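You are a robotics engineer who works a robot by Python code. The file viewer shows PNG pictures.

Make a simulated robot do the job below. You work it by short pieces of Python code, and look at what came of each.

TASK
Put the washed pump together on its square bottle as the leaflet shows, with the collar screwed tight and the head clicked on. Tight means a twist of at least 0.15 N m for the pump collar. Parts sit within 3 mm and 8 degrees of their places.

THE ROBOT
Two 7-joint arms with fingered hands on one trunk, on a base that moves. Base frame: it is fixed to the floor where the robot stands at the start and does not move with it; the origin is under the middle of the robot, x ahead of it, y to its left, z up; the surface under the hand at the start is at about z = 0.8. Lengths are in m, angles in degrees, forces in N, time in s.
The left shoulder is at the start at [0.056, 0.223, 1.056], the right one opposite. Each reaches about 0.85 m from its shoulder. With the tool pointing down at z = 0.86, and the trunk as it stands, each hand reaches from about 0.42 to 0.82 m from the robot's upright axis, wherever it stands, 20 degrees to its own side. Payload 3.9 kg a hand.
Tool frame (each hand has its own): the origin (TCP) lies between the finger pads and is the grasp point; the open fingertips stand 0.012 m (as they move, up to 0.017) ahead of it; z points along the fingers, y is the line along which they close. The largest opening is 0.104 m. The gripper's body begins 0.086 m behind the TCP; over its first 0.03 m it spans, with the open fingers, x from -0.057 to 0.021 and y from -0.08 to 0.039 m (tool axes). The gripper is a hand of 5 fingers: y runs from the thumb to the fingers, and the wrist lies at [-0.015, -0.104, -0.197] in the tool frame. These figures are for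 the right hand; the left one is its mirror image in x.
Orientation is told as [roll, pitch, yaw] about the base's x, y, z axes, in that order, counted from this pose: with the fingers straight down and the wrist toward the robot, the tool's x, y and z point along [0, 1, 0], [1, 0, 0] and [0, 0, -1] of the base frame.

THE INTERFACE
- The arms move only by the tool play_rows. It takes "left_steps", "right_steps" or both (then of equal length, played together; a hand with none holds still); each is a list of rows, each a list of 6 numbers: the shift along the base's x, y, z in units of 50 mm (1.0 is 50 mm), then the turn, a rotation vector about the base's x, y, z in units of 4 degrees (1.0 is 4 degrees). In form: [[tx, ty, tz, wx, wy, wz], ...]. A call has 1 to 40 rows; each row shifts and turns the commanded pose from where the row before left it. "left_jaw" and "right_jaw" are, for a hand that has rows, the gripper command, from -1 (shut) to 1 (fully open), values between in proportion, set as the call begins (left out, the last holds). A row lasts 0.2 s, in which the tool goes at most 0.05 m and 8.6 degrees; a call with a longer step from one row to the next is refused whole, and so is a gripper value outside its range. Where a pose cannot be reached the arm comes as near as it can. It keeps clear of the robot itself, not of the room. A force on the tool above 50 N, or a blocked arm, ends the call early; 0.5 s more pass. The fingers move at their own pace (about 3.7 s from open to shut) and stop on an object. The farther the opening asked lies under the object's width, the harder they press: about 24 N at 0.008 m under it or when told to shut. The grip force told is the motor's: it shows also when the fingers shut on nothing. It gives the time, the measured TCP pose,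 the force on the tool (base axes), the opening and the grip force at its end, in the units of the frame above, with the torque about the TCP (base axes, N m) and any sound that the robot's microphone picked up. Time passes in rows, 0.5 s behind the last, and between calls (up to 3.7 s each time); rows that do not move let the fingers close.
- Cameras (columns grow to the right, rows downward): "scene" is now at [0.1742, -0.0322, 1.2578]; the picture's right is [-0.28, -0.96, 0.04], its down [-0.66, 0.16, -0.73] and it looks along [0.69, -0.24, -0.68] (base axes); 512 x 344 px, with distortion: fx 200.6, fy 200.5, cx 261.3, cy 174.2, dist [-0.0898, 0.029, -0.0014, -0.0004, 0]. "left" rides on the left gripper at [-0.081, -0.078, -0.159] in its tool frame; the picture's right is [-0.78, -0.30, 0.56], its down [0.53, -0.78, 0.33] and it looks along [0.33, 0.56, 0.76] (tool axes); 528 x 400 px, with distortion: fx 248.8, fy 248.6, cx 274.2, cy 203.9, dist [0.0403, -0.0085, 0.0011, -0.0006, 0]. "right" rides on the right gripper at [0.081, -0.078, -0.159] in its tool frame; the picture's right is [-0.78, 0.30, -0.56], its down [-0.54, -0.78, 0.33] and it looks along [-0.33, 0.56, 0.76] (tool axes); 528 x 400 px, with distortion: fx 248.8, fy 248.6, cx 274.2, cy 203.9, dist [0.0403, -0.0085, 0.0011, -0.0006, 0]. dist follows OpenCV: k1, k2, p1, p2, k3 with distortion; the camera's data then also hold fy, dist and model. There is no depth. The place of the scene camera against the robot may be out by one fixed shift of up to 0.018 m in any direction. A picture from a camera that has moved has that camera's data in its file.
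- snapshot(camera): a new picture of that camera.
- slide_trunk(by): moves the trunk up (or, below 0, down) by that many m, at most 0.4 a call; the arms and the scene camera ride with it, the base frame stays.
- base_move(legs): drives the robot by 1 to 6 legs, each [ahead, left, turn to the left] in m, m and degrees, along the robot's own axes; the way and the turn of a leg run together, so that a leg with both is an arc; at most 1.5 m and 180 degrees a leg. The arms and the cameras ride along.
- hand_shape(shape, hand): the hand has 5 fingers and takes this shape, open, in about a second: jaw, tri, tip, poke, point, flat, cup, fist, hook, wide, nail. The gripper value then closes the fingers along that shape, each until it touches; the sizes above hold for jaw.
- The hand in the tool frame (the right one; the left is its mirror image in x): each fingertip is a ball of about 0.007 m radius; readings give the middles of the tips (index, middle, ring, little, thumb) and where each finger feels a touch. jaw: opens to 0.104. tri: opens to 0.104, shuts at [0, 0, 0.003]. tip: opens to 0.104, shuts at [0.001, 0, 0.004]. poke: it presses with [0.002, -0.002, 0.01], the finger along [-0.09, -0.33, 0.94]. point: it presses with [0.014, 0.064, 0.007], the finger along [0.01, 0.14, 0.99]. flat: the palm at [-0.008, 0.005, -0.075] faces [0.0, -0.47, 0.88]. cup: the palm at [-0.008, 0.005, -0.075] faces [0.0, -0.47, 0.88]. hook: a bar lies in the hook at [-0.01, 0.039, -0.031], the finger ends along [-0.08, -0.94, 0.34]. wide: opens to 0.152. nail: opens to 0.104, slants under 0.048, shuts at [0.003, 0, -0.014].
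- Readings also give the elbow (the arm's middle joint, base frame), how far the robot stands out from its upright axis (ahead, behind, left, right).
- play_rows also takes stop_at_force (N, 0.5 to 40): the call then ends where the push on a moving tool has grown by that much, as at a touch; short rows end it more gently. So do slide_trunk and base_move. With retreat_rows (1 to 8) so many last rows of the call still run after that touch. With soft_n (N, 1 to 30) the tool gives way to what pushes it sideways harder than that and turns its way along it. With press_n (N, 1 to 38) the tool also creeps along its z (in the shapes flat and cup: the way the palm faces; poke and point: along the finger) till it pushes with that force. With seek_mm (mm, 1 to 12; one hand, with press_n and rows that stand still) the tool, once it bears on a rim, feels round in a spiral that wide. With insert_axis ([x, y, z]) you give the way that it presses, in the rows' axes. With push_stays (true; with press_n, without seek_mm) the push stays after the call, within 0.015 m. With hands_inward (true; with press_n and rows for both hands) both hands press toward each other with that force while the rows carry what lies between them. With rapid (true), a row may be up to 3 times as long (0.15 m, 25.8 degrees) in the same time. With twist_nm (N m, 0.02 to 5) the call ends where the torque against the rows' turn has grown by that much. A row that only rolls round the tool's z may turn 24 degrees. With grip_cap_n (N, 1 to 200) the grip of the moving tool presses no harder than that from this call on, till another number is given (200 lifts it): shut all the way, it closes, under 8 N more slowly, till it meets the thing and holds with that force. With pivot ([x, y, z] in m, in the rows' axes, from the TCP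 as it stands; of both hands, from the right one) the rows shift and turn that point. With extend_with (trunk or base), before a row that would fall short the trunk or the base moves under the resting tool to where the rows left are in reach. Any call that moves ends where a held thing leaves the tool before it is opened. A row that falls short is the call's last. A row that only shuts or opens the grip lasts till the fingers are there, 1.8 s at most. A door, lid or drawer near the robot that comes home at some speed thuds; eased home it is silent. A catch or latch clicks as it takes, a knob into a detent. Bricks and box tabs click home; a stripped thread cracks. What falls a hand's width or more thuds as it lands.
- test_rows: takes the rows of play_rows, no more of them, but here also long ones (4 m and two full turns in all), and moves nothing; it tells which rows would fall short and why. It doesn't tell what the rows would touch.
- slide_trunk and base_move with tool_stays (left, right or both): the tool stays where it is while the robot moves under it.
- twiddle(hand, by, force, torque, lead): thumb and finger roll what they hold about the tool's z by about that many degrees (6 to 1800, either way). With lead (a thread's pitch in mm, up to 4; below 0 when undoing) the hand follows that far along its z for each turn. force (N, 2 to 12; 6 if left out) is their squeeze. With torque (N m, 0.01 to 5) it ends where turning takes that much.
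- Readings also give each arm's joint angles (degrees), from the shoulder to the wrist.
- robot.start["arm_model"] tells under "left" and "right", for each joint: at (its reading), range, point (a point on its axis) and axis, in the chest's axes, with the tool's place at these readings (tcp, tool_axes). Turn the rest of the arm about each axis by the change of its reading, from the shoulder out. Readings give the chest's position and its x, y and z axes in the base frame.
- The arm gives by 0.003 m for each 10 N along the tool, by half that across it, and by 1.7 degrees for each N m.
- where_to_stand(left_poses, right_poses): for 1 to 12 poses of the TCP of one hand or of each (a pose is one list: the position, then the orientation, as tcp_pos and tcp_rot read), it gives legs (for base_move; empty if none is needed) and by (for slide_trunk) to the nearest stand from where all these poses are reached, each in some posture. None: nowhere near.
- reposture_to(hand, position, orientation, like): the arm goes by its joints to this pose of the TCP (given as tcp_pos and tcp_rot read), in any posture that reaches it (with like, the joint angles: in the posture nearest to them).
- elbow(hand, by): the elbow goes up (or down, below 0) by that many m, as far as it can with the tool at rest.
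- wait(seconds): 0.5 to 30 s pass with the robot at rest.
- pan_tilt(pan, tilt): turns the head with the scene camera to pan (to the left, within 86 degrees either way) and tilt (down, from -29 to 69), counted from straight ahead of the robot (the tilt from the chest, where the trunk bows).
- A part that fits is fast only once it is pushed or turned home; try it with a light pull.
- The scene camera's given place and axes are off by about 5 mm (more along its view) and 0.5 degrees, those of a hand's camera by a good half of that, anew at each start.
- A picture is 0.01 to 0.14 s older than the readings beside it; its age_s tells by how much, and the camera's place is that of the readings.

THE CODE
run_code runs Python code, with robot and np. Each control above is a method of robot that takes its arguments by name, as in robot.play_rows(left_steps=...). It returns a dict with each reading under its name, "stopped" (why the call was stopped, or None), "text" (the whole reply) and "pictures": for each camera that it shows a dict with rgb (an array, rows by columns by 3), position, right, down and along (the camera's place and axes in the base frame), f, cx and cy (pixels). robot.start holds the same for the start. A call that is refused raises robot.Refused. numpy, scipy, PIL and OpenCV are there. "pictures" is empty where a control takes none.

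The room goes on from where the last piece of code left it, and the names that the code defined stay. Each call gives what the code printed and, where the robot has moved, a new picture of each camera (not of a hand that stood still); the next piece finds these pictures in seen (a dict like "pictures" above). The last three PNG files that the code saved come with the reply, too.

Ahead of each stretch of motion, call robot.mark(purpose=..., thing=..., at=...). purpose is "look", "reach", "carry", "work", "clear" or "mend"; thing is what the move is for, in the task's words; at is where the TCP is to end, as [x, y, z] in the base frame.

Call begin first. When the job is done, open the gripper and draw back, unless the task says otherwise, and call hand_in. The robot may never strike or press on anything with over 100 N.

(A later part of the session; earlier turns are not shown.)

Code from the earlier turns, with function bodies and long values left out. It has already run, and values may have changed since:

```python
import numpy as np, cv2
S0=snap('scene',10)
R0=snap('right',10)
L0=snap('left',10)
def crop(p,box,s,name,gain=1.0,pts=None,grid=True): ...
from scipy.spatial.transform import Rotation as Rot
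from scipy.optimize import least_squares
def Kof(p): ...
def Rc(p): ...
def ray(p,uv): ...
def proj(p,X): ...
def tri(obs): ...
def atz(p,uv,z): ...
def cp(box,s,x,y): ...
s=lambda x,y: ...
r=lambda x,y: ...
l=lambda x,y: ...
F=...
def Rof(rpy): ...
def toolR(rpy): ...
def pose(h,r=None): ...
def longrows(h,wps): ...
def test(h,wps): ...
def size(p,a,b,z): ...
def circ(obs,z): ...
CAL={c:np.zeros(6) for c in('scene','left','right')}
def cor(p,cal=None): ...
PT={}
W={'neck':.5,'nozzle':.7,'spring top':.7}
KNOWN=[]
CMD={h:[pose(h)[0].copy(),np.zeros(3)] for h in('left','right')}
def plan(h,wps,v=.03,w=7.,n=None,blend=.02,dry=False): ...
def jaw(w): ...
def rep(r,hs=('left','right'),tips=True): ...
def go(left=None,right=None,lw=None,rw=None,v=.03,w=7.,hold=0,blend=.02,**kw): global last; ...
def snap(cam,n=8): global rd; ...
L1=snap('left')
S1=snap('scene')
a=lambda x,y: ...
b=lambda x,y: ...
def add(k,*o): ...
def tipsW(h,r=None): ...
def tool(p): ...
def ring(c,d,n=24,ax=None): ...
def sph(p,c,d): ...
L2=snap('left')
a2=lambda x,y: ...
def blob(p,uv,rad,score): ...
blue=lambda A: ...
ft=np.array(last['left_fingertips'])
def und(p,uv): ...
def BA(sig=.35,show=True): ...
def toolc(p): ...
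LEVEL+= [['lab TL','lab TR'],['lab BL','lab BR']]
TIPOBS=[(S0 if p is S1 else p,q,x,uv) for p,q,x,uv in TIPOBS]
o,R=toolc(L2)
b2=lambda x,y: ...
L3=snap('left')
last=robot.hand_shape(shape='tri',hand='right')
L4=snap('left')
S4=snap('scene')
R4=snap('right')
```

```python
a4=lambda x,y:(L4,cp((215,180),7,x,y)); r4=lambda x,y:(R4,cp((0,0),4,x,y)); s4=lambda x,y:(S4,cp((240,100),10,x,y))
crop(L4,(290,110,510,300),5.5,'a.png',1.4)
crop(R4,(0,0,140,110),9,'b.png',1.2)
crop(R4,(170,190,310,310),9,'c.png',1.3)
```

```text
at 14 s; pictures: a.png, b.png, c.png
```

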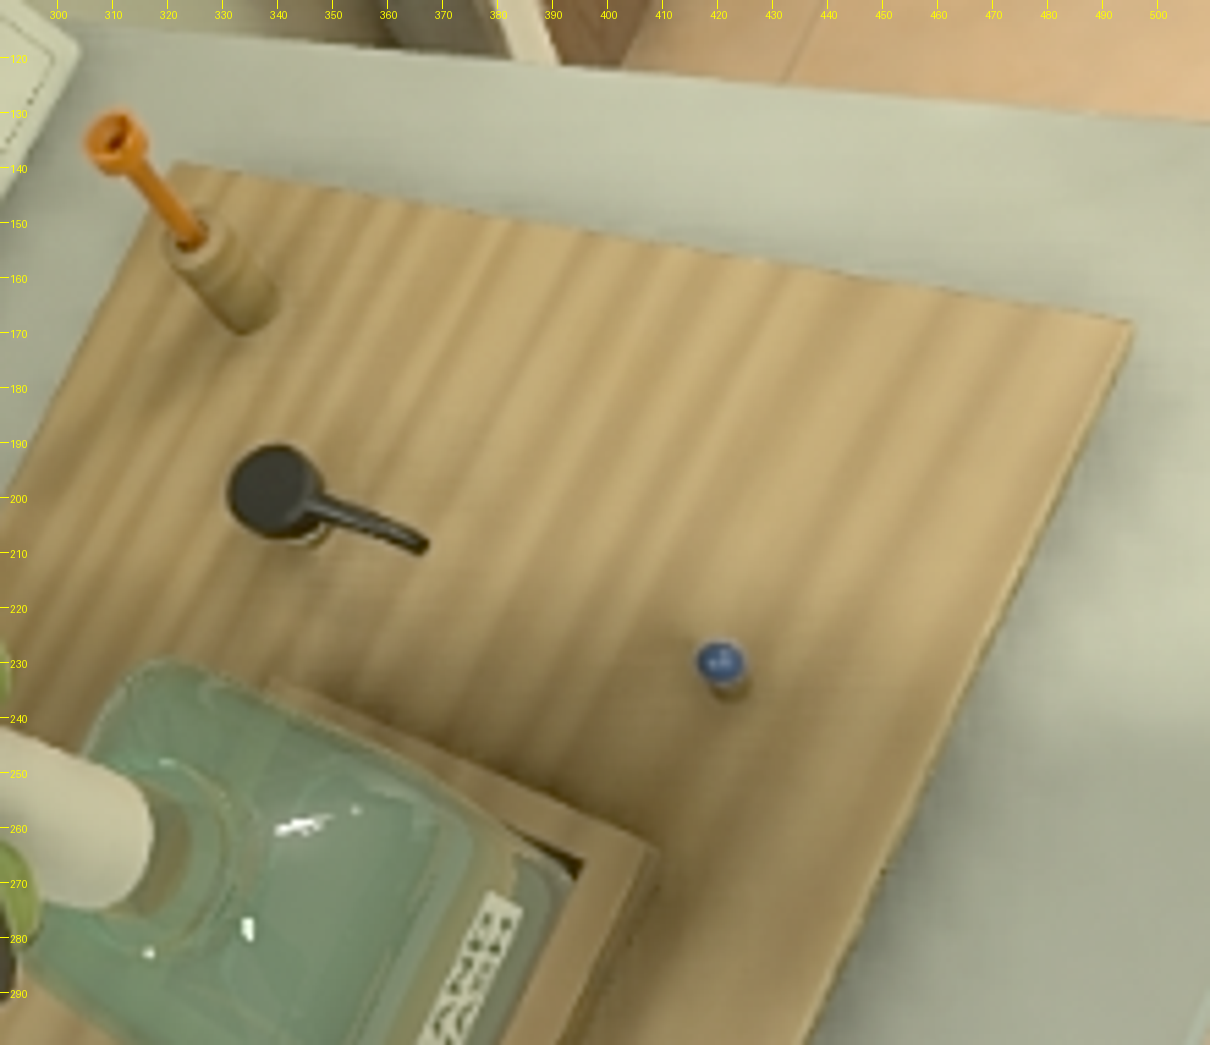

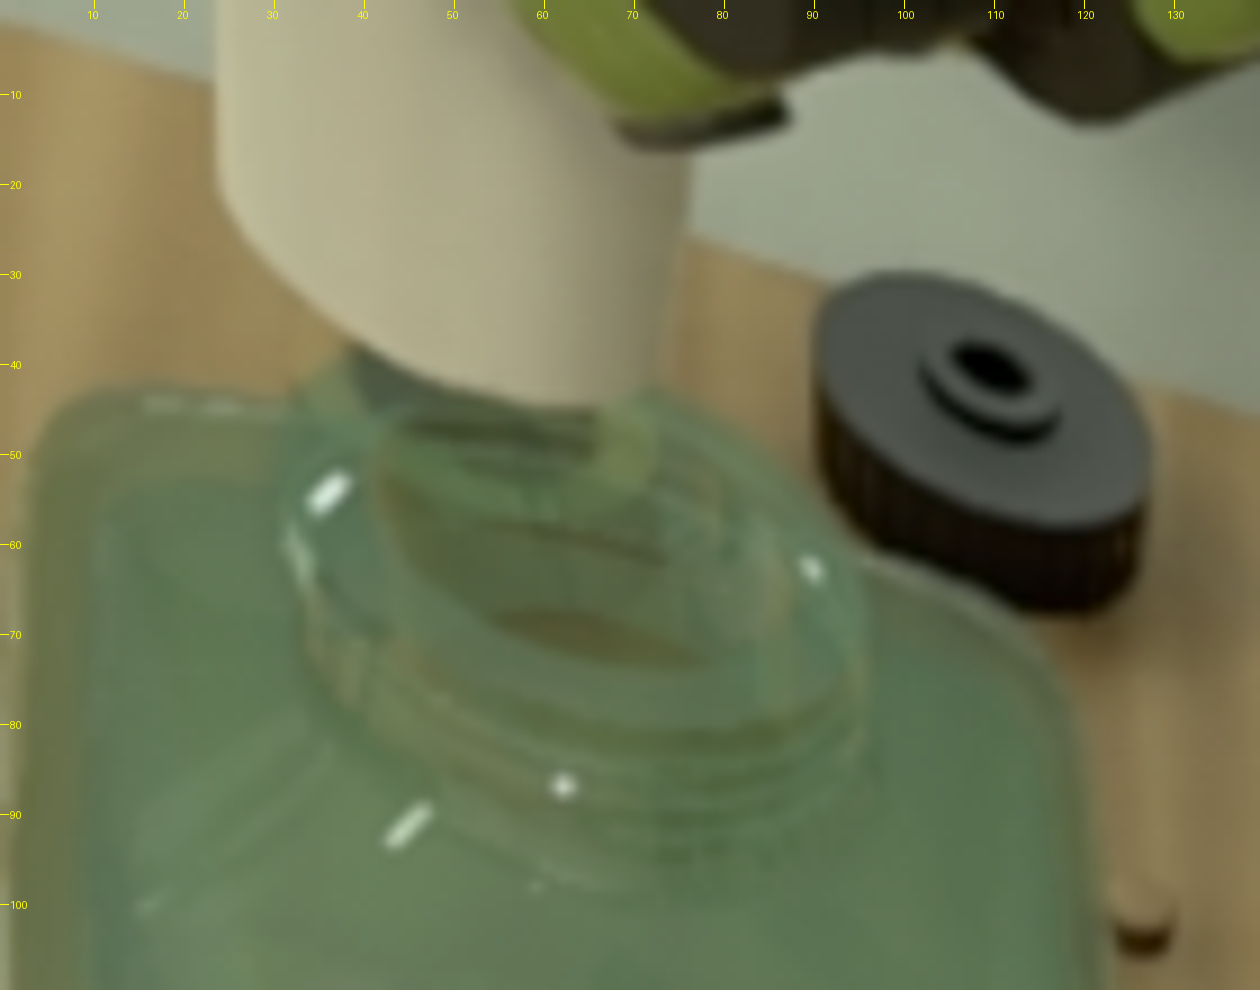

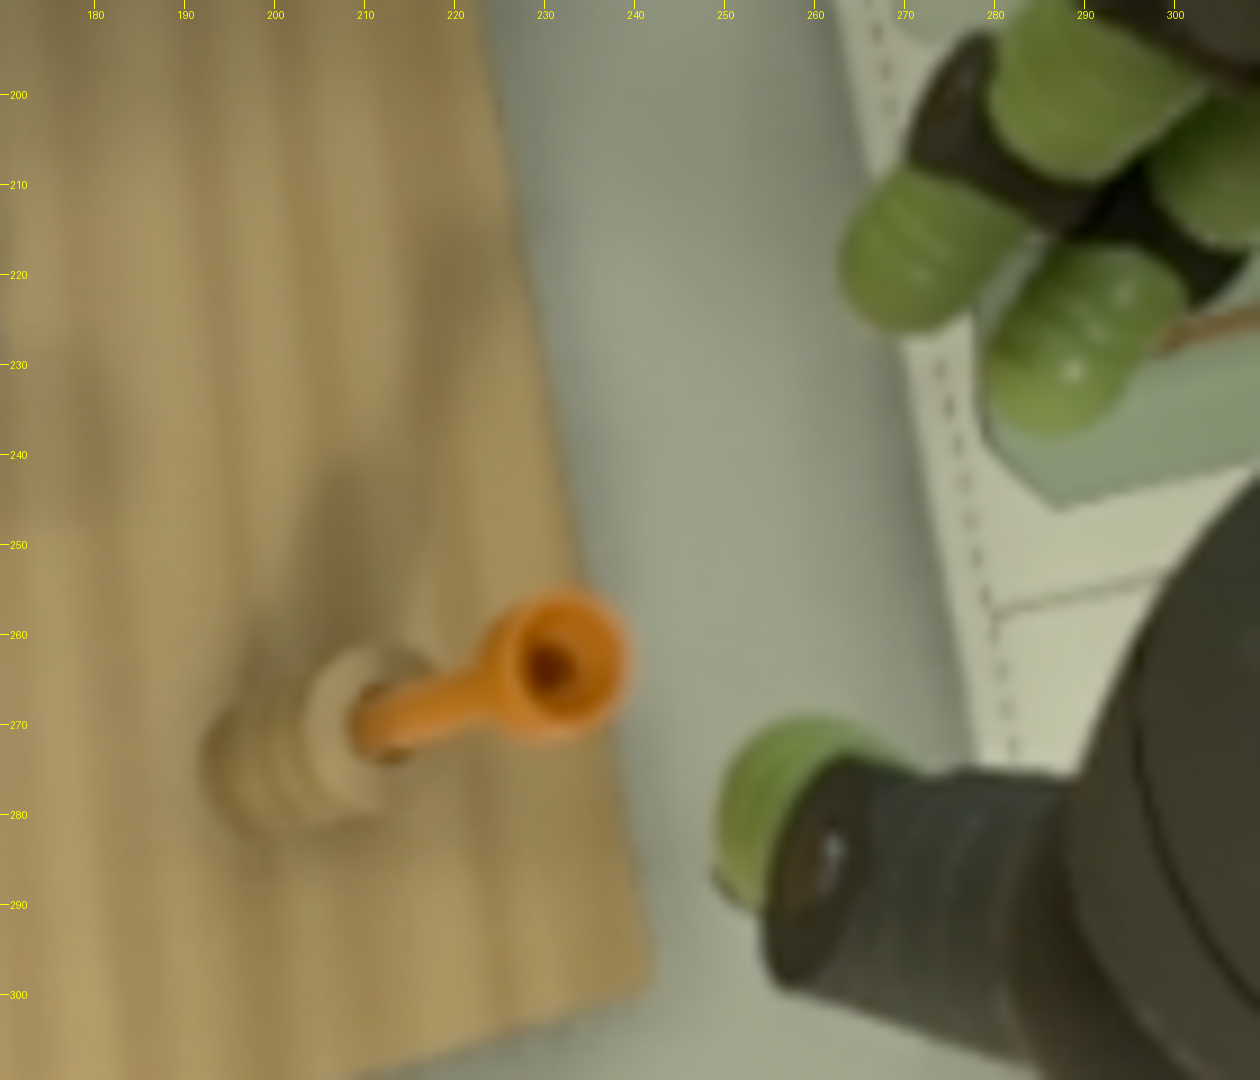

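```python
c4=lambda x,y:(L4,cp((290,110),5.5,x,y)); d4=lambda x,y:(R4,cp((0,0),9,x,y)); e4=lambda x,y:(R4,cp((170,190),9,x,y))
add('tube top',c4(114,136),e4(567,657));add('head top',c4(272,488),r4(631,910));add('nozzle',c4(421,547),r4(448,935));add('ball',c4(720,662),r4(42,957))
add('board FR',c4(1133,322));add('board BR',c4(176,160),e4(660,990));add('board BL',r4(799,261));add('leaf BL',r4(980,370))
add('in FR',c4(586,863),r4(94,726));add('in FL',a4(1089,1001));add('in BR',r4(480,731),r(684,627));add('frame FR',c4(655,847),r4(27,763));add('frame BR',r4(523,766),r(728,623),c4(272,677))
add('peg',a4(592,949),d4(1143,902));add('collar top',d4(991,370));add('piston top',r4(708,243),a4(188,977));add('spring top',r4(787,521))
add('lab TL',a4(1021,909));add('lab BL',a4(1080,911));add('lab TR',a4(1148,645));add('lab BR',a4(1192,666))
add('lab TL',s4(311,868));add('lab BL',s4(303,951));add('lab TR',s4(481,850));add('lab BR',s4(468,931));add('head top',s4(575,691));add('tube top',s4(735,404));add('in BL',s4(178,828));add('in FR',s4(501,987))
fr=np.array(last['right_fingertips'])
for i,xy in((0,(912,262)),(1,(1055,365)),(4,(806,806))): TIPOBS.append((R4,R4,fr[i],e4(*xy)[1]))
BA()
for p in(L4,R4,S4): print(p['dv']*1e3)
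def axis(t): v=np.array([t[0],t[1],1.]); return v/np.linalg.norm(v)
def d_circle(p,uv,c,ax,D):
    Q=proj(p,ring(c,D,240,ax)); e=Q-np.array(uv); i=np.argmin((e**2).sum(1)); t=Q[(i+1)%240]-Q[i-1]; t/=np.linalg.norm(t); return e[i,0]*t[1]-e[i,1]*t[0]
def d_side(p,uv,c,ax,D):
    o,d=ray(p,uv); n=np.cross(d,ax); n/=np.linalg.norm(n); return (abs(n@(c-o))-D/2)/np.linalg.norm(c-o)*p['f']
def C(obs): return [(cor(p),uv) for p,uv in obs]
top=C([a4(268,530),a4(285,440),a4(330,372),a4(410,342),a4(470,365),a4(300,620)])
bore=C([a4(327,500),a4(350,432),a4(400,398),a4(443,470),a4(420,540),a4(370,569)])
side=C([a4(530,432),a4(640,476),a4(590,657),d4(216,50),d4(215,150),d4(694,170),d4(676,310),s4(354,420),s4(463,430)])
bot=C([a4(695,510),a4(720,570),a4(700,635),a4(655,664),d4(240,240),d4(310,310),d4(400,368),d4(500,400),d4(590,408),d4(650,380),s4(410,510)])
def f(v):
    c,ax=v[:3],axis(v[3:5]);Lh,Db,Df,Di=v[5:]
    return [d_circle(p,u,c+ax*Lh,ax,Df) for p,u in top]+[d_circle(p,u,c+ax*Lh,ax,Di) for p,u in bore]+[d_side(p,u,c,ax,Db) for p,u in side]+[d_circle(p,u,c,ax,Db) for p,u in bot]+[(Lh-(PT['housing top'][2]-PT['board BL'][2]))/.002]
so=least_squares(f,[.533,-.2,.983,-.1,.1,.05,.022,.0315,.017],x_scale=.001,diff_step=1e-4);print(so.x,so.fun.round(1))
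HB=so.x[:3];HA=axis(so.x[3:5]);print('top',HB+HA*so.x[5],'tilt',np.degrees(np.arccos(HA[2])),toolc(L4)[0])
N=PT['neck'];pts=np.vstack([ring(N,.024),ring(N,.032),ring(HB,so.x[6],ax=HA)])
crop(R4,(0,0,140,110),8,'b.png',1.2,pts=proj(cor(R4),pts));crop(L4,(245,215,355,305),8,'a.png',1.2,pts=proj(cor(L4),pts));crop(L1,(280,10,370,100),8,'c.png',1.2,pts=proj(cor(L1),pts[:48]))
```

```text
scene [1.5 1.2 3.3] [-0.02  0.23 -0.34] sd [1.9 1.8 1.5]
left [ 1.  -0.1  0.8] [ 0.13 -0.19 -0.19] sd [0.6 0.6 0.8]
right [-0.6  0.3 -1.6] [-0.34 -0.14  0.16] sd [0.6 0.7 1. ]
piston top [ 0.6506 -0.0682  0.8697] [0.8 0.6 1.1] [0.5 0.3 0.1 0.3 0.1 0.2]
collar top [ 0.5794 -0.0343  0.8418] [0.7 0.6 1.2] [0.1 0.4 0.2 0.1 0.4]
housing top [ 0.5217 -0.0546  0.8661] [0.8 0.5 1.4] [0.4 0.2 0.5 0.4]
peg [ 0.5887 -0.109   0.8228] [0.7 0.5 1.1] [0.3 0.2 0.1 0.1 0.2 0.4 0.3]
spring top [ 0.6691 -0.1556  0.8394] [1.  0.7 1.4] [0.5 0.6 0.4 0.5 0.3]
frame BL [ 0.5773 -0.1505  0.8401] [0.8 0.6 1.1] [1.4 0.2 0.3 0.8]
frame FL [ 0.4835 -0.1449  0.8395] [0.6 0.5 1.1] [0.7 0.5 0.4 0.4]
frame FR [ 0.4762 -0.2397  0.8404] [0.6 0.6 1.1] [0.5 0.5 0.3 0.7 0.2]
ball [ 0.4765 -0.2842  0.8378] [0.7 0.6 1.1] [0.2 0.1 0.1 0.1 0.4 0.3]
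tube top [ 0.6369 -0.3578  0.9159] [1.1 0.7 1.4] [0.2 0.3 0.4 0.2 0.2]
head top [ 0.5907 -0.2947  0.8463] [0.9 0.6 1.4] [0.4 0.5 0.2 0.2 0.2]
nozzle [ 0.5488 -0.2921  0.8378] [0.8 0.7 1.7] [0.1 0.1 0.4 0.3]
neck [ 0.5277 -0.1953  0.9663] [0.9 0.7 1.1] [0.1 0.1 0.1]
board BL [ 0.7146 -0.0077  0.8157] [1.1 0.9 1.4] [0.1 0.  0.1 0.1]
board FR [ 0.4309 -0.3885  0.8157] [0.9 1.  1.4] [0.1 0.4 0.3]
board BR [ 0.6886 -0.4067  0.8156] [1.3 1.  1.4] [0.2 0.5 0.1 0.3]
leaf BL [ 0.8019 -0.0389  0.8078] [1.5 1.  1.7] [0.2 0.4 0.1 0.4]
leaf TR [ 0.8931 -0.465   1.0735] [8.4 3.9 3.2] [0.2 0.1]
board FL [0.4564 0.0084 0.8157] [0.8 0.7 1.4] [0.1 0. ]
in BL [ 0.5677 -0.1602  0.8402] [0.8 0.6 1.1] [0.4 0.2 0.1 0.1]
in FR [ 0.4872 -0.2308  0.8402] [0.6 0.5 1. ] [0.2 0.  0.2 0.3 0.1 0.7]
in FL [ 0.492  -0.1553  0.8399] [0.6 0.5 1.1] [0.2 0.4 0.1 0.1]
lab TL [ 0.4923 -0.1709  0.8971] [0.6 0.5 1. ] [0.2 1.  1.  0.2 0.3 0.2]
lab BL [ 0.492  -0.1712  0.8664] [0.6 0.5 1. ] [0.1 0.9 0.1 0.1 0.1 0.1]
lab TR [ 0.489  -0.2144  0.8973] [0.6 0.5 1. ] [0.2 1.2 0.5 0.1 0.3 0.2]
lab BR [ 0.4889 -0.215   0.8668] [0.6 0.5 1. ] [0.2 0.5 0.7 0.2 0.3 0.3]
in BR [ 0.5626 -0.2356  0.8401] [0.7 0.6 1.1] [0.2 0.2]
frame BR [ 0.5719 -0.2464  0.84  ] [0.8 0.6 1.1] [0.3 0.4 0.7]
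tips [0.5 0.8 0.9 0.3 0.5 0.9 0.1 0.8 1.4 0.3 1.2]
[-0.0332 -1.2134 -0.5082 -1.0746  0.3685 -0.1475]
[ 0.3258  0.8277 -0.5125  0.5908  0.089   0.1508]
[-0.0612  0.0321 -0.0416 -0.0605  0.1736  0.1425]
[ 0.522  -0.1956  0.9886  0.1251  0.017   0.0503  0.022   0.0327  0.0174] [ 0.3  0.3  0.2 -0.8 -0.2  0.4 -0.9 -0.4  1.1 -0.1 -0.  -0.   0.2  0.3  0.2 -0.1  0.1  0.2  0.2  0.7  0.4 -0.7 -0.6 -0.4 -0.4  0.4  0.2  0.5  0.   0.  -0.4
  0.2 -0. ]
top [ 0.5282 -0.1948  1.0386] tilt 7.194339545181868 [ 0.5271 -0.1951  1.0295]
at 14 s; pictures: b.png, a.png, c.png
```

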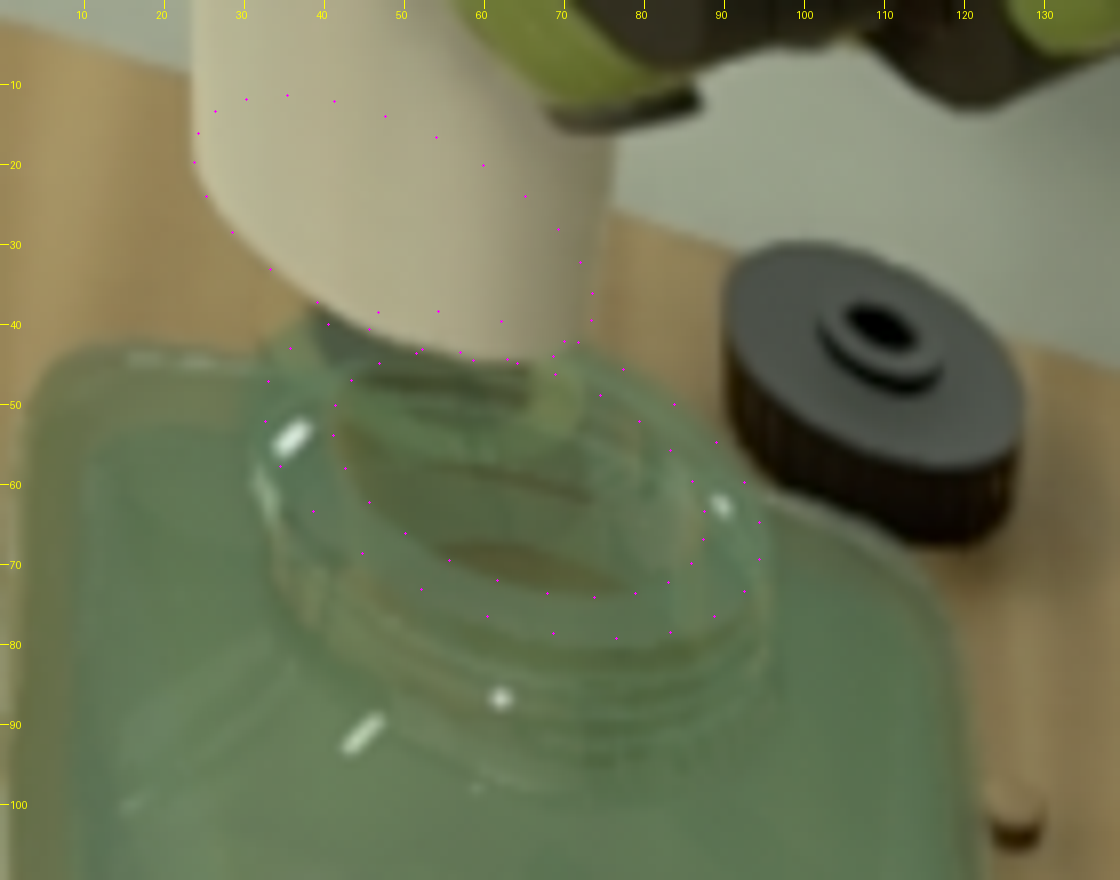

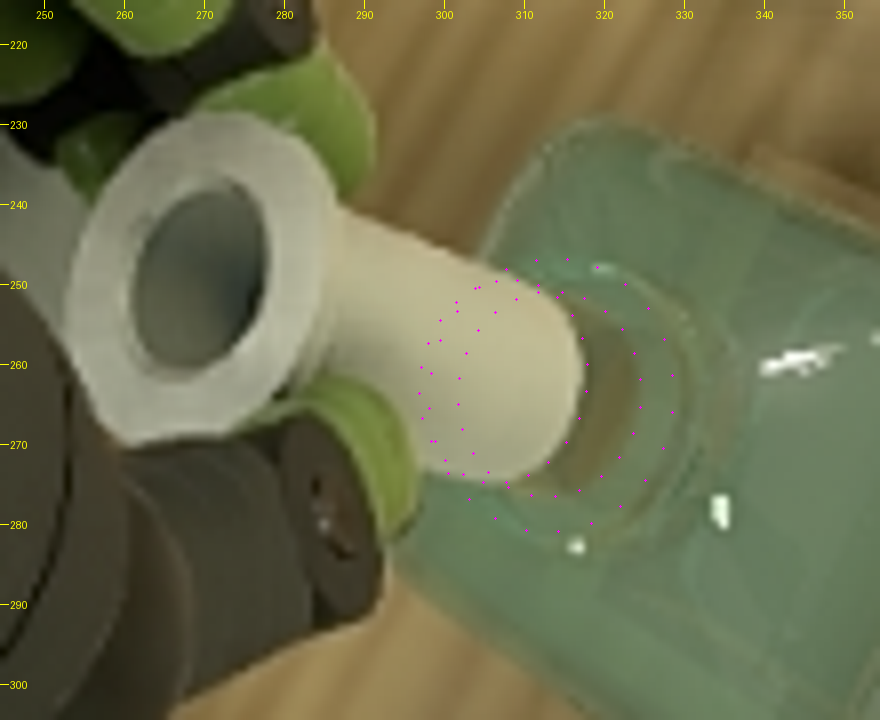

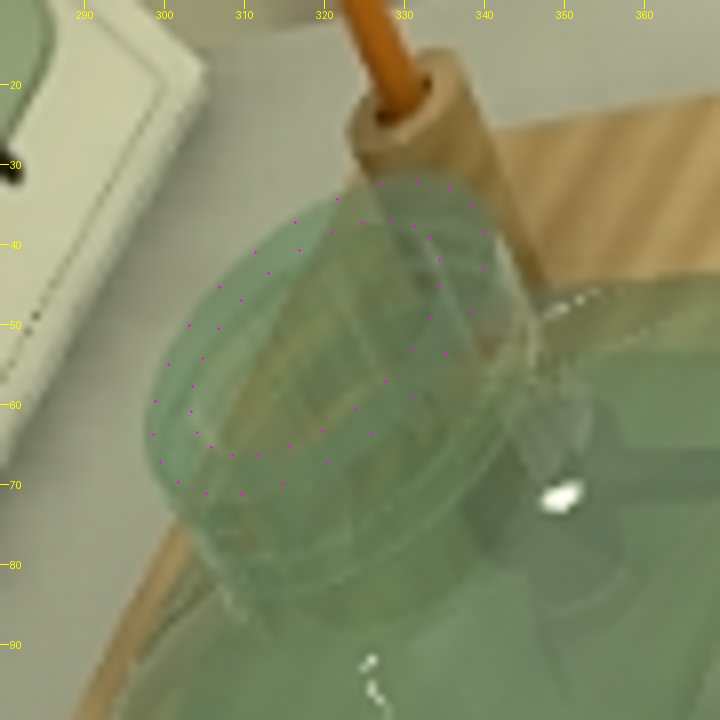

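```python
NK=np.array([.5275,-.1954,.9663])
def align(h,pic,pt,ax,target):
    o,R=toolc(pic); rv=np.cross(ax,[0,0,1.]); rv=rv/max(np.linalg.norm(rv),1e-9)*np.arccos(min(1,ax[2])); dR=Rot.from_rotvec(rv)
    new=np.array(target)-dR.apply(pt-o); return CMD[h][0]+new-o,(dR*Rof(CMD[h][1])).as_euler('xyz',degrees=True)
o,R=toolc(L4);hb_t=R.T@(HB-o);ha_t=R.T@HA
q,e=align('left',L4,HB,HA,NK+[0,0,.004]);print(q,e)
go(left=[(q,e)],v=.01,w=3)
L5=snap('left');R5=snap('right');S5=snap('scene')
def carry(p,q):
    # pose correction of picture p from the static background shared with the calibrated picture q (same camera, nearly the same place)
    cq=cor(q); g=lambda x:cv2.cvtColor(x['rgb'],cv2.COLOR_RGB2GRAY)
    X=np.array([PT[k] for k in PT]); uv=proj(cq,X); ok=(uv[:,0]>8)&(uv[:,0]<500)&(uv[:,1]>8)&(uv[:,1]<335)
    u2,st,er=cv2.calcOpticalFlowPyrLK(g(q),g(p),uv[ok].astype(np.float32),None,winSize=(15,15),maxLevel=1)
    d=u2-uv[ok]; return np.median(d[er[:,0]<np.median(er)+1],0)
print(carry(R5,R4),carry(S5,S4),R5['position']-R4['position'])
R5['dv']=R4['dv']+np.r_[R4['position']-R5['position'],0,0,0]
o,R=tool(L5);print(o)
pts=np.vstack([ring(NK,.0245),ring(NK+[0,0,.004],.022),ring(NK+[0,0,.0543],.0327)])
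crop(R5,(0,0,140,110),8,'b.png',1.2,pts=proj(cor(R4),pts));crop(L5,(235,180,405,330),7,'a.png',1.2,pts=proj(cor(L5),np.vstack([pts,[PT[k] for k in PT]])))
```

```text
[ 0.5284 -0.1965  1.01  ] [  5.3377  -4.8307 -40.2253]
t 15.2 stopped None
left [0.5294, -0.1971, 1.0098] [5.3, -4.6, -40.2] cmd [ 0.5284 -0.1965  1.01  ] F [-0.7, 0.1, -0.1] M [0.05, 0.0, 0.0] open 0.0181 grip 8.2 q [115.7, -5.5, -84.5, 73.5, 73.3, -69.7, 42.6]
  tips [[-0.0088, 0.0144, 0.0039], [0.0091, 0.0141, 0.0036], [0.0254, -0.0041, -0.0654], [0.037, -0.0063, -0.0699], [-0.0013, -0.0168, 0.0012]]
  + left_touch [[-0.0062, 0.0113, -0.0009], [0.0061, 0.0109, 0.0009], None, None, [-0.0007, -0.0123, -0.0023]]
  + left joints allow a turn about the tool's z of [70.0, -50.0]
[-0.184  -0.6085] [-0.0597  0.4326] [ 0.0011  0.0006 -0.0019]
[ 0.5289 -0.1984  1.009 ]
at 15 s; pictures: scene, left, b.png, a.png
```

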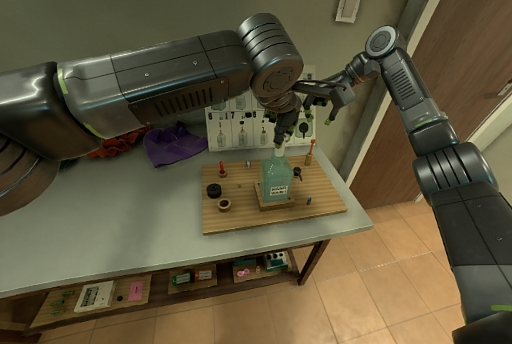

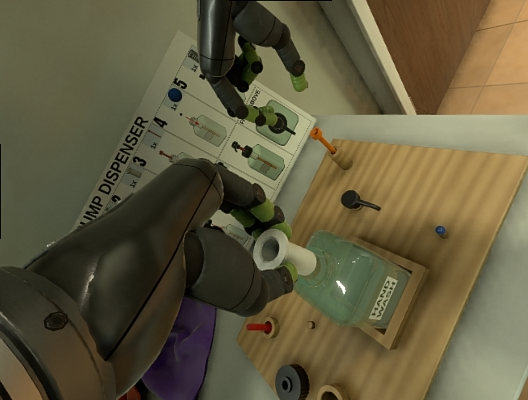

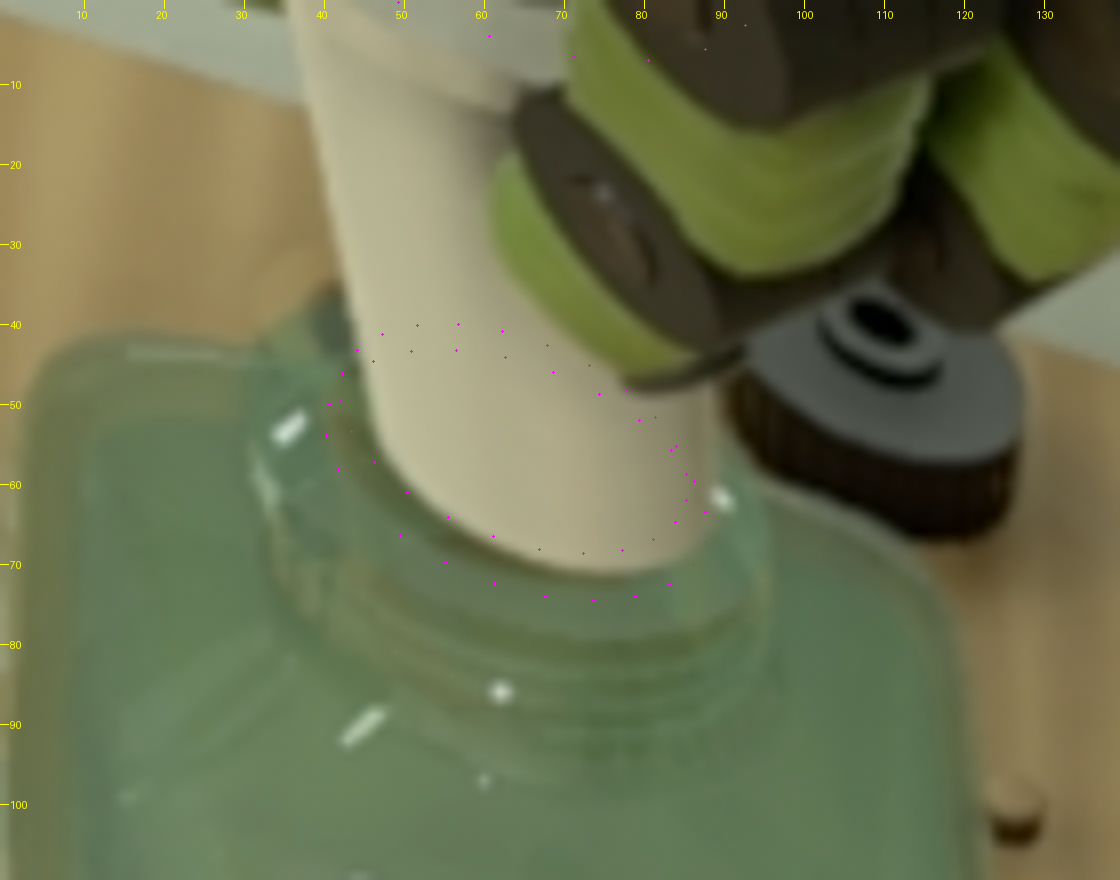

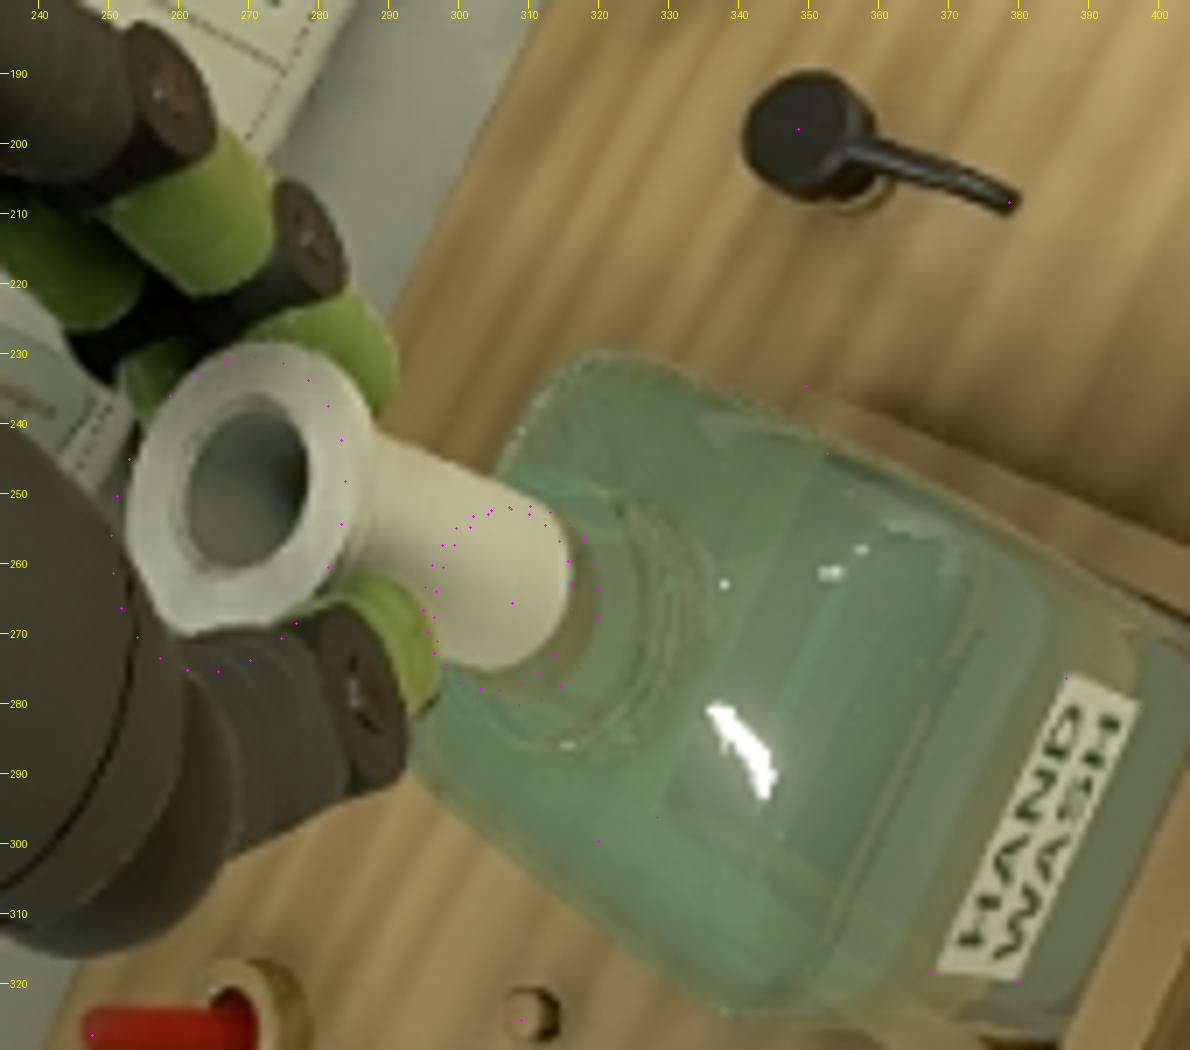

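```python
from scipy.ndimage import map_coordinates, gaussian_filter
REFS=[L1,L2,L4,R4,R0,L0,S4]
def gray(p):
    if 'g' not in p: p['g']=cv2.cvtColor(p['rgb'],cv2.COLOR_RGB2GRAY).astype(np.float32)
    return p['g']
def rays(p,UV):
    n=cv2.undistortPointsIter(UV.reshape(-1,1,2).astype(float),Kof(p),np.array(p['dist'],float),None,None,(3,30,1e-8))[:,0]
    return np.c_[n,np.ones(len(n))]@Rc(p).T
GONE={'housing top','neck','leaf TR'}
def localize(p,show=True,H=7,S=5):
    p.pop('dv',None); c=cor(p); obs=[]
    for k,X in PT.items():
        if k in GONE: continue
        if (X-c['position'])@c['along']<.05: continue
        uv=proj(c,X)[0]; u,v=np.round(uv).astype(int); hh,ww=gray(p).shape
        if not(H+S<=u<ww-H-S and H+S<=v<hh-H-S): continue
        nrm=np.array([1,-.065,0.]) if k.startswith('lab') else np.array([0,0,1.])
        G=np.stack(np.meshgrid(np.arange(u-H,u+H+1),np.arange(v-H,v+H+1)),-1).reshape(-1,2); D=rays(c,G)
        Y=c['position']+D*(((X-c['position'])@nrm)/(D@nrm))[:,None]; best=None
        d0=(X-c['position'])/np.linalg.norm(X-c['position'])
        for q in REFS:
            if q is p or not any(o[0] is q for o in F[k]): continue
            cq=cor(q); d1=(X-cq['position'])/np.linalg.norm(X-cq['position'])
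            w=proj(cq,Y); T=map_coordinates(gray(q),[w[:,1],w[:,0]],order=1).reshape(2*H+1,2*H+1).astype(np.float32)
            M=cv2.matchTemplate(gray(p)[v-H-S:v+H+S+1,u-H-S:u+H+S+1],T,cv2.TM_CCOEFF_NORMED); j,i=np.unravel_index(M.argmax(),M.shape)
            if not(0<i<2*S and 0<j<2*S) or M.max()<.88: continue
            m=M[j-1:j+2,i-1:i+2].astype(float); g=np.array([m[1,2]-m[1,0],m[2,1]-m[0,1]])/2; xy=(m[2,2]+m[0,0]-m[0,2]-m[2,0])/4
            Hs=np.array([[m[1,2]+m[1,0]-2*m[1,1],xy],[xy,m[2,1]+m[0,1]-2*m[1,1]]]); dd=-np.linalg.solve(Hs,g)
            if np.abs(dd).max()>1: continue
            sc=M.max()-.15*np.arccos(min(1,d0@d1))
            if best is None or sc>best[0]: best=(sc,uv+np.array([i-S,j-S])+dd)
        if best and best[0]>.84: obs.append((k,best[1],best[0]))
    X=np.array([PT[o[0]] for o in obs]);U=np.array([o[1] for o in obs])
    def f(v):
        p['dv']=v*1e-3; return np.r_[((proj(cor(p),X)-U)/.3).ravel(),v/np.array([.9]*3+[1.5]*3)]
    so=least_squares(f,np.zeros(6),loss='cauchy',f_scale=1.5); e=f(so.x)[:-6].reshape(-1,2)*.3; p['obs']=[(o[0],o[1]) for o,x in zip(obs,e) if np.linalg.norm(x)<.9]
    if show: print(p['cam'],'dv',so.x.round(1),'n',len(obs),'res',np.linalg.norm(e,axis=1).round(1), toolc(p)[0] if p['cam']!='scene' else '')
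    return p
for p in(L5,R5,S5): localize(p)
a5=lambda x,y:(L5,cp((235,180),7,x,y)); d5=lambda x,y:(R5,cp((0,0),8,x,y))
top=C([a5(125,530),a5(143,440),a5(190,370),a5(268,341),a5(330,365),a5(158,620)])
bore=C([a5(186,500),a5(258,397),a5(309,470),a5(285,540),a5(232,568)])
side=C([a5(400,438),a5(490,474),a5(450,661),d5(304,100),d5(345,280),d5(372,420),d5(716,420)])
bot=C([a5(545,510),a5(571,570),a5(550,638),a5(495,668),d5(400,478),d5(470,535),d5(550,567),d5(620,575),d5(690,552)])
def fh(v):
    c,ax=v[:3],axis(v[3:5]);Lh,Db,Df,Di=.0503,.022,.0327,.0174
    return [d_circle(p,u,c+ax*Lh,ax,Df) for p,u in top]+[d_circle(p,u,c+ax*Lh,ax,Di) for p,u in bore]+[d_side(p,u,c,ax,Db) for p,u in side]+[d_circle(p,u,c,ax,Db) for p,u in bot]
so=least_squares(fh,[.528,-.196,.97,0.01,0.01],x_scale=.001,diff_step=1e-4);print(so.x,so.fun.round(1))
# neck
inn=C([d4(372,470),d4(395,545),d4(500,625),d4(620,662),d4(710,668),d4(790,590),d5(323,420),d5(350,490),d5(440,555),a5(595,590),a5(570,660),a5(520,688),a4(768,590),a4(740,655),(L1,cp((280,10),8,186,400)),(L1,cp((280,10),8,290,255)),(L1,cp((280,10),8,240,457)),(L1,cp((280,10),8,385,380))])
out=C([(L1,cp((280,10),8,*xy)) for xy in((143,430),(185,310),(290,215),(410,171),(470,195))]+[d4(268,450),d4(310,372),d4(720,418),d4(800,490),d4(700,731),d4(560,710),d4(350,610)])
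so=least_squares(lambda v:[d_circle(p,u,v[:3],None,v[3]) for p,u in inn]+[d_circle(p,u,v[:3],None,v[4]) for p,u in out],[*NK,.0245,.035],x_scale=.001,diff_step=1e-4);print(so.x,so.fun.round(1))
```

```text
left dv [-0.2  0.5  0.3 -0.  -0.7  1.5] n 13 res [1.2 0.3 0.5 0.2 0.1 0.5 0.5 0.3 0.2 0.2 0.3 0.1 0.2] [ 0.5288 -0.1977  1.0094]
right dv [-0.2 -0.5  0.5  0.7 -1.  -2.4] n 11 res [0.1 0.2 0.2 0.1 0.  0.5 0.1 0.2 0.1 0.1 0.1] [ 0.637  -0.3579  0.988 ]
scene dv [-0.  -0.  -0.1  0.3 -0.1 -0.4] n 5 res [0.1 0.1 0.3 0.  0. ] 
[ 0.5297 -0.1968  0.969  -0.0367 -0.0172] [ 0.3  0.   0.1 -0.7 -0.6  0.5 -1.   1.1  0.2  0.1 -0.2  0.1  0.5  0.3 -0.3 -0.1  0.3  0.2 -0.5 -0.4 -0.2 -0.1  0.3  0.1  0.1  0.1 -0.3]
[ 0.5275 -0.1955  0.9665  0.0239  0.0341] [ 0.1  0.2 -0.3 -0.7  0.  -0.   0.4  1.2  0.9 -0.8 -1.2 -1.4 -0.5 -0.4  0.9  0.1  0.6 -0.   0.2  0.7  0.1 -0.4 -1.6  0.5  0.4 -0.1 -0.9  0.  -0.1  1.2]
at 15 s; pictures: none, as the robot has not moved
```

```python
NK=np.array([.5275,-.1955,.9665])
q,e=align('left',L5,np.array([.5297,-.1968,.969]),axis([-.03,-.015]),NK+[0,0,.002]);print(q,e)
go(left=[(q,e),(q-[0,0,.026],e)],v=.004,w=1.5,blend=.001,stop_at_force=4,hold=2)
L6=snap('left');R6=snap('right')
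crop(R6,(0,0,140,110),6,'b.png',1.2);crop(L6,(235,190,355,310),6,'a.png',1.2)
```

```text
[ 0.5274 -0.1946  1.0095] [  3.5677  -4.0714 -40.0879]
t 17.7 stopped None
left [0.5268, -0.1945, 0.9843] [3.8, -4.1, -40.2] cmd [ 0.5274 -0.1946  0.9835] F [0.7, -0.7, 0.0] M [-0.02, -0.02, -0.01] open 0.0181 grip 8.6 q [115.8, -4.0, -88.6, 76.0, 75.0, -65.8, 45.3]
  tips [[-0.0088, 0.0144, 0.0039], [0.0091, 0.0141, 0.0036], [0.0254, -0.0041, -0.0654], [0.037, -0.0063, -0.0699], [-0.0013, -0.0168, 0.0012]]
  + left_mean force [0.12, 0.08, 0.0]
  + left_touch [[-0.0063, 0.0104, -0.001], [0.0061, 0.0096, 0.0011], None, None, [-0.0013, -0.0129, -0.0021]]
  + right_mean force [0.09, -0.26, 0.47]
  + left joints allow a turn about the tool's z of [70.0, -50.0]
at 18 s; pictures: scene, left, b.png, a.png
```

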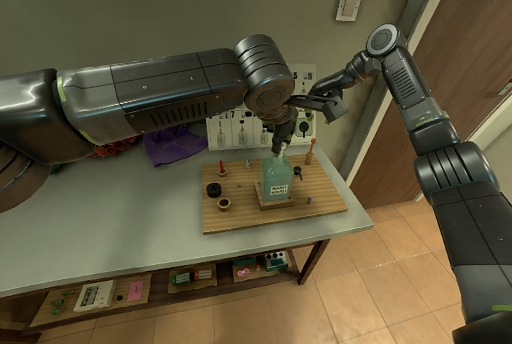

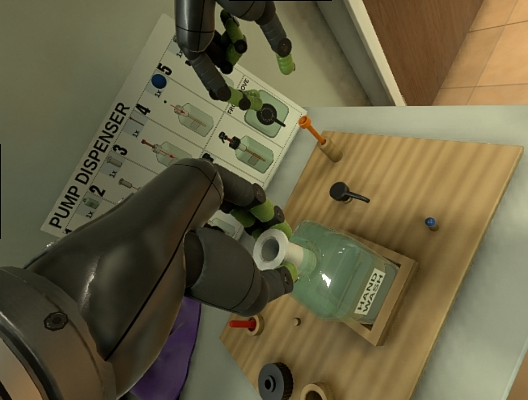

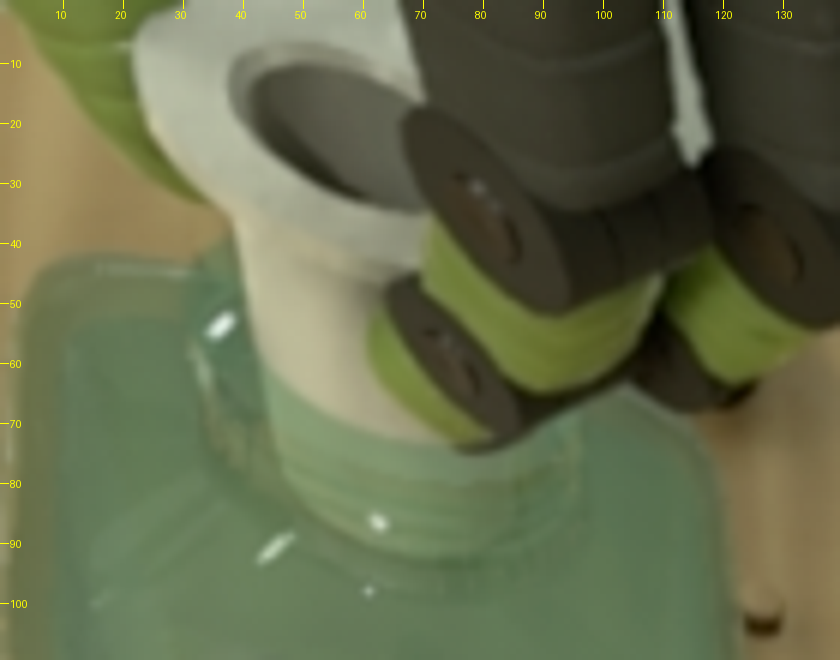

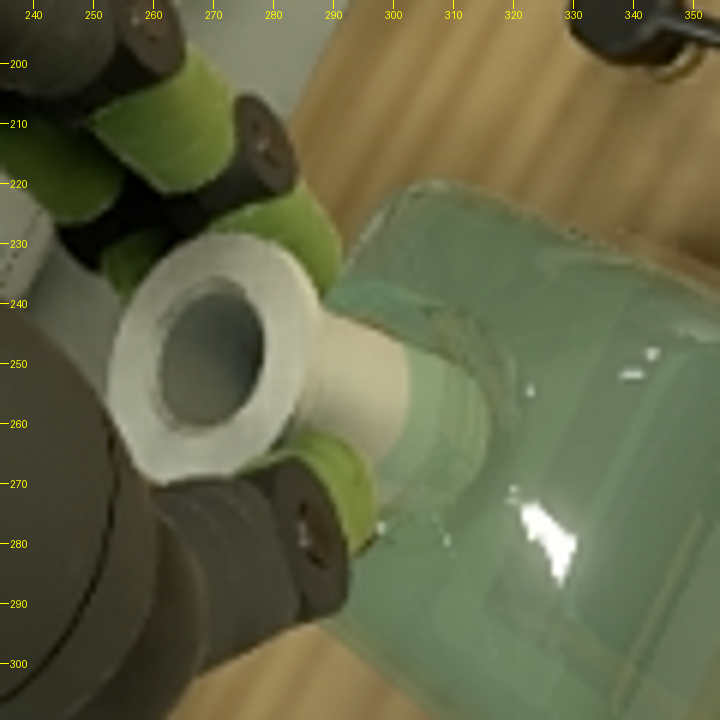

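```python
go(left=[CMD['left'][0]-[0,0,.004]],v=.004)
robot.mark(purpose='clear',thing='pump housing',at=[.61,-.045,1.01])
go(left=[],lw=.042,hold=5)
p0=CMD['left'][0]
go(left=[([p0[0],p0[1],1.015],CMD['left'][1]),([.61,-.045,1.01],[0,0,-50])],blend=.02)
L7=localize(snap('left'));R7=localize(snap('right'));S7=localize(snap('scene'))
pts=np.vstack([ring(NK+[0,0,.002],.0327),ring(NK+[0,0,.002],.0174)])
def look(p,c,half,s,name,pts=None,gain=1.25):
    u,v=np.round(proj(cor(p),c)[0]).astype(int); box=(int(u-half),int(v-half),int(u+half),int(v+half)); crop(p,box,s,name,gain,pts=None if pts is None else proj(cor(p),pts))
    return lambda x,y:(p,cp(box,s,x,y))
l7=look(L7,NK,45,8,'a.png',pts);r7=look(R7,NK,50,8,'b.png',pts)
```

```text
t 18.8 stopped None
left [0.5283, -0.195, 0.9795] [3.8, -4.1, -40.2] cmd [ 0.5274 -0.1946  0.9795] F [0.0, 0.8, -0.4] M [-0.01, -0.02, -0.03] open 0.0181 grip 8.0 q [115.3, -4.0, -88.9, 76.2, 74.4, -65.5, 45.6]
  tips [[-0.0088, 0.0144, 0.0039], [0.0091, 0.0141, 0.0036], [0.0254, -0.0041, -0.0654], [0.037, -0.0063, -0.0699], [-0.0013, -0.0168, 0.0012]]
  + left_touch [[-0.0057, 0.0114, -0.0017], [0.0064, 0.0106, 0.001], None, None, [-0.0007, -0.0129, -0.0014]]
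  + left joints allow a turn about the tool's z of [70.0, -50.0]
t 21.0 stopped None
left [0.5284, -0.195, 0.9796] [3.8, -4.1, -40.2] cmd [ 0.5274 -0.1946  0.9795] F [-0.4, 0.0, -0.5] M [0.06, -0.01, 0.02] open 0.0428 grip 0.0 q [115.3, -4.0, -88.9, 76.2, 74.5, -65.5, 45.6]
  tips [[-0.0083, 0.0275, 0.0036], [0.0083, 0.0274, 0.0035], [0.0239, -0.0076, -0.0555], [0.0361, -0.0082, -0.0618], [0.0002, -0.0288, 0.003]]
  + left_mean force [0.25, 0.0, 0.05]
  + right_mean force [-0.21, -0.07, 0.0]
  + left joints allow a turn about the tool's z of [70.0, -50.0]
t 23.3 stopped None
left [0.6104, -0.0459, 1.0091] [0.1, 0.1, -50.2] cmd [ 0.61  -0.045  1.01 ] F [0.5, 0.3, -0.1] M [0.01, -0.02, 0.0] open 0.0428 grip 0.2 q [111.1, 12.5, -80.9, 66.5, 92.5, -68.4, 5.8]
  tips [[-0.0083, 0.0275, 0.0036], [0.0083, 0.0274, 0.0035], [0.0239, -0.0076, -0.0555], [0.0361, -0.0082, -0.0618], [0.0002, -0.0288, 0.003]]
  + left joints allow a turn about the tool's z of [50.0, -110.0]
left dv [-0.8  0.9 -0.2  0.1  0.3 -0.9] n 6 res [0.2 0.1 0.3 0.3 0.1 0.4] [ 0.6102 -0.0465  1.0106]
right dv [-1.6  0.4  0.3  1.1  0.1 -0.7] n 10 res [0.1 0.1 0.1 0.1 0.  0.9 0.1 0.1 0.1 0.4] [ 0.6365 -0.3578  0.9887]
scene dv [-0.   0.   0.1  0.1 -0.   0. ] n 6 res [0.  0.  0.2 0.1 0.  0.1]
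at 23 s; pictures: scene, left, a.png, b.png
```

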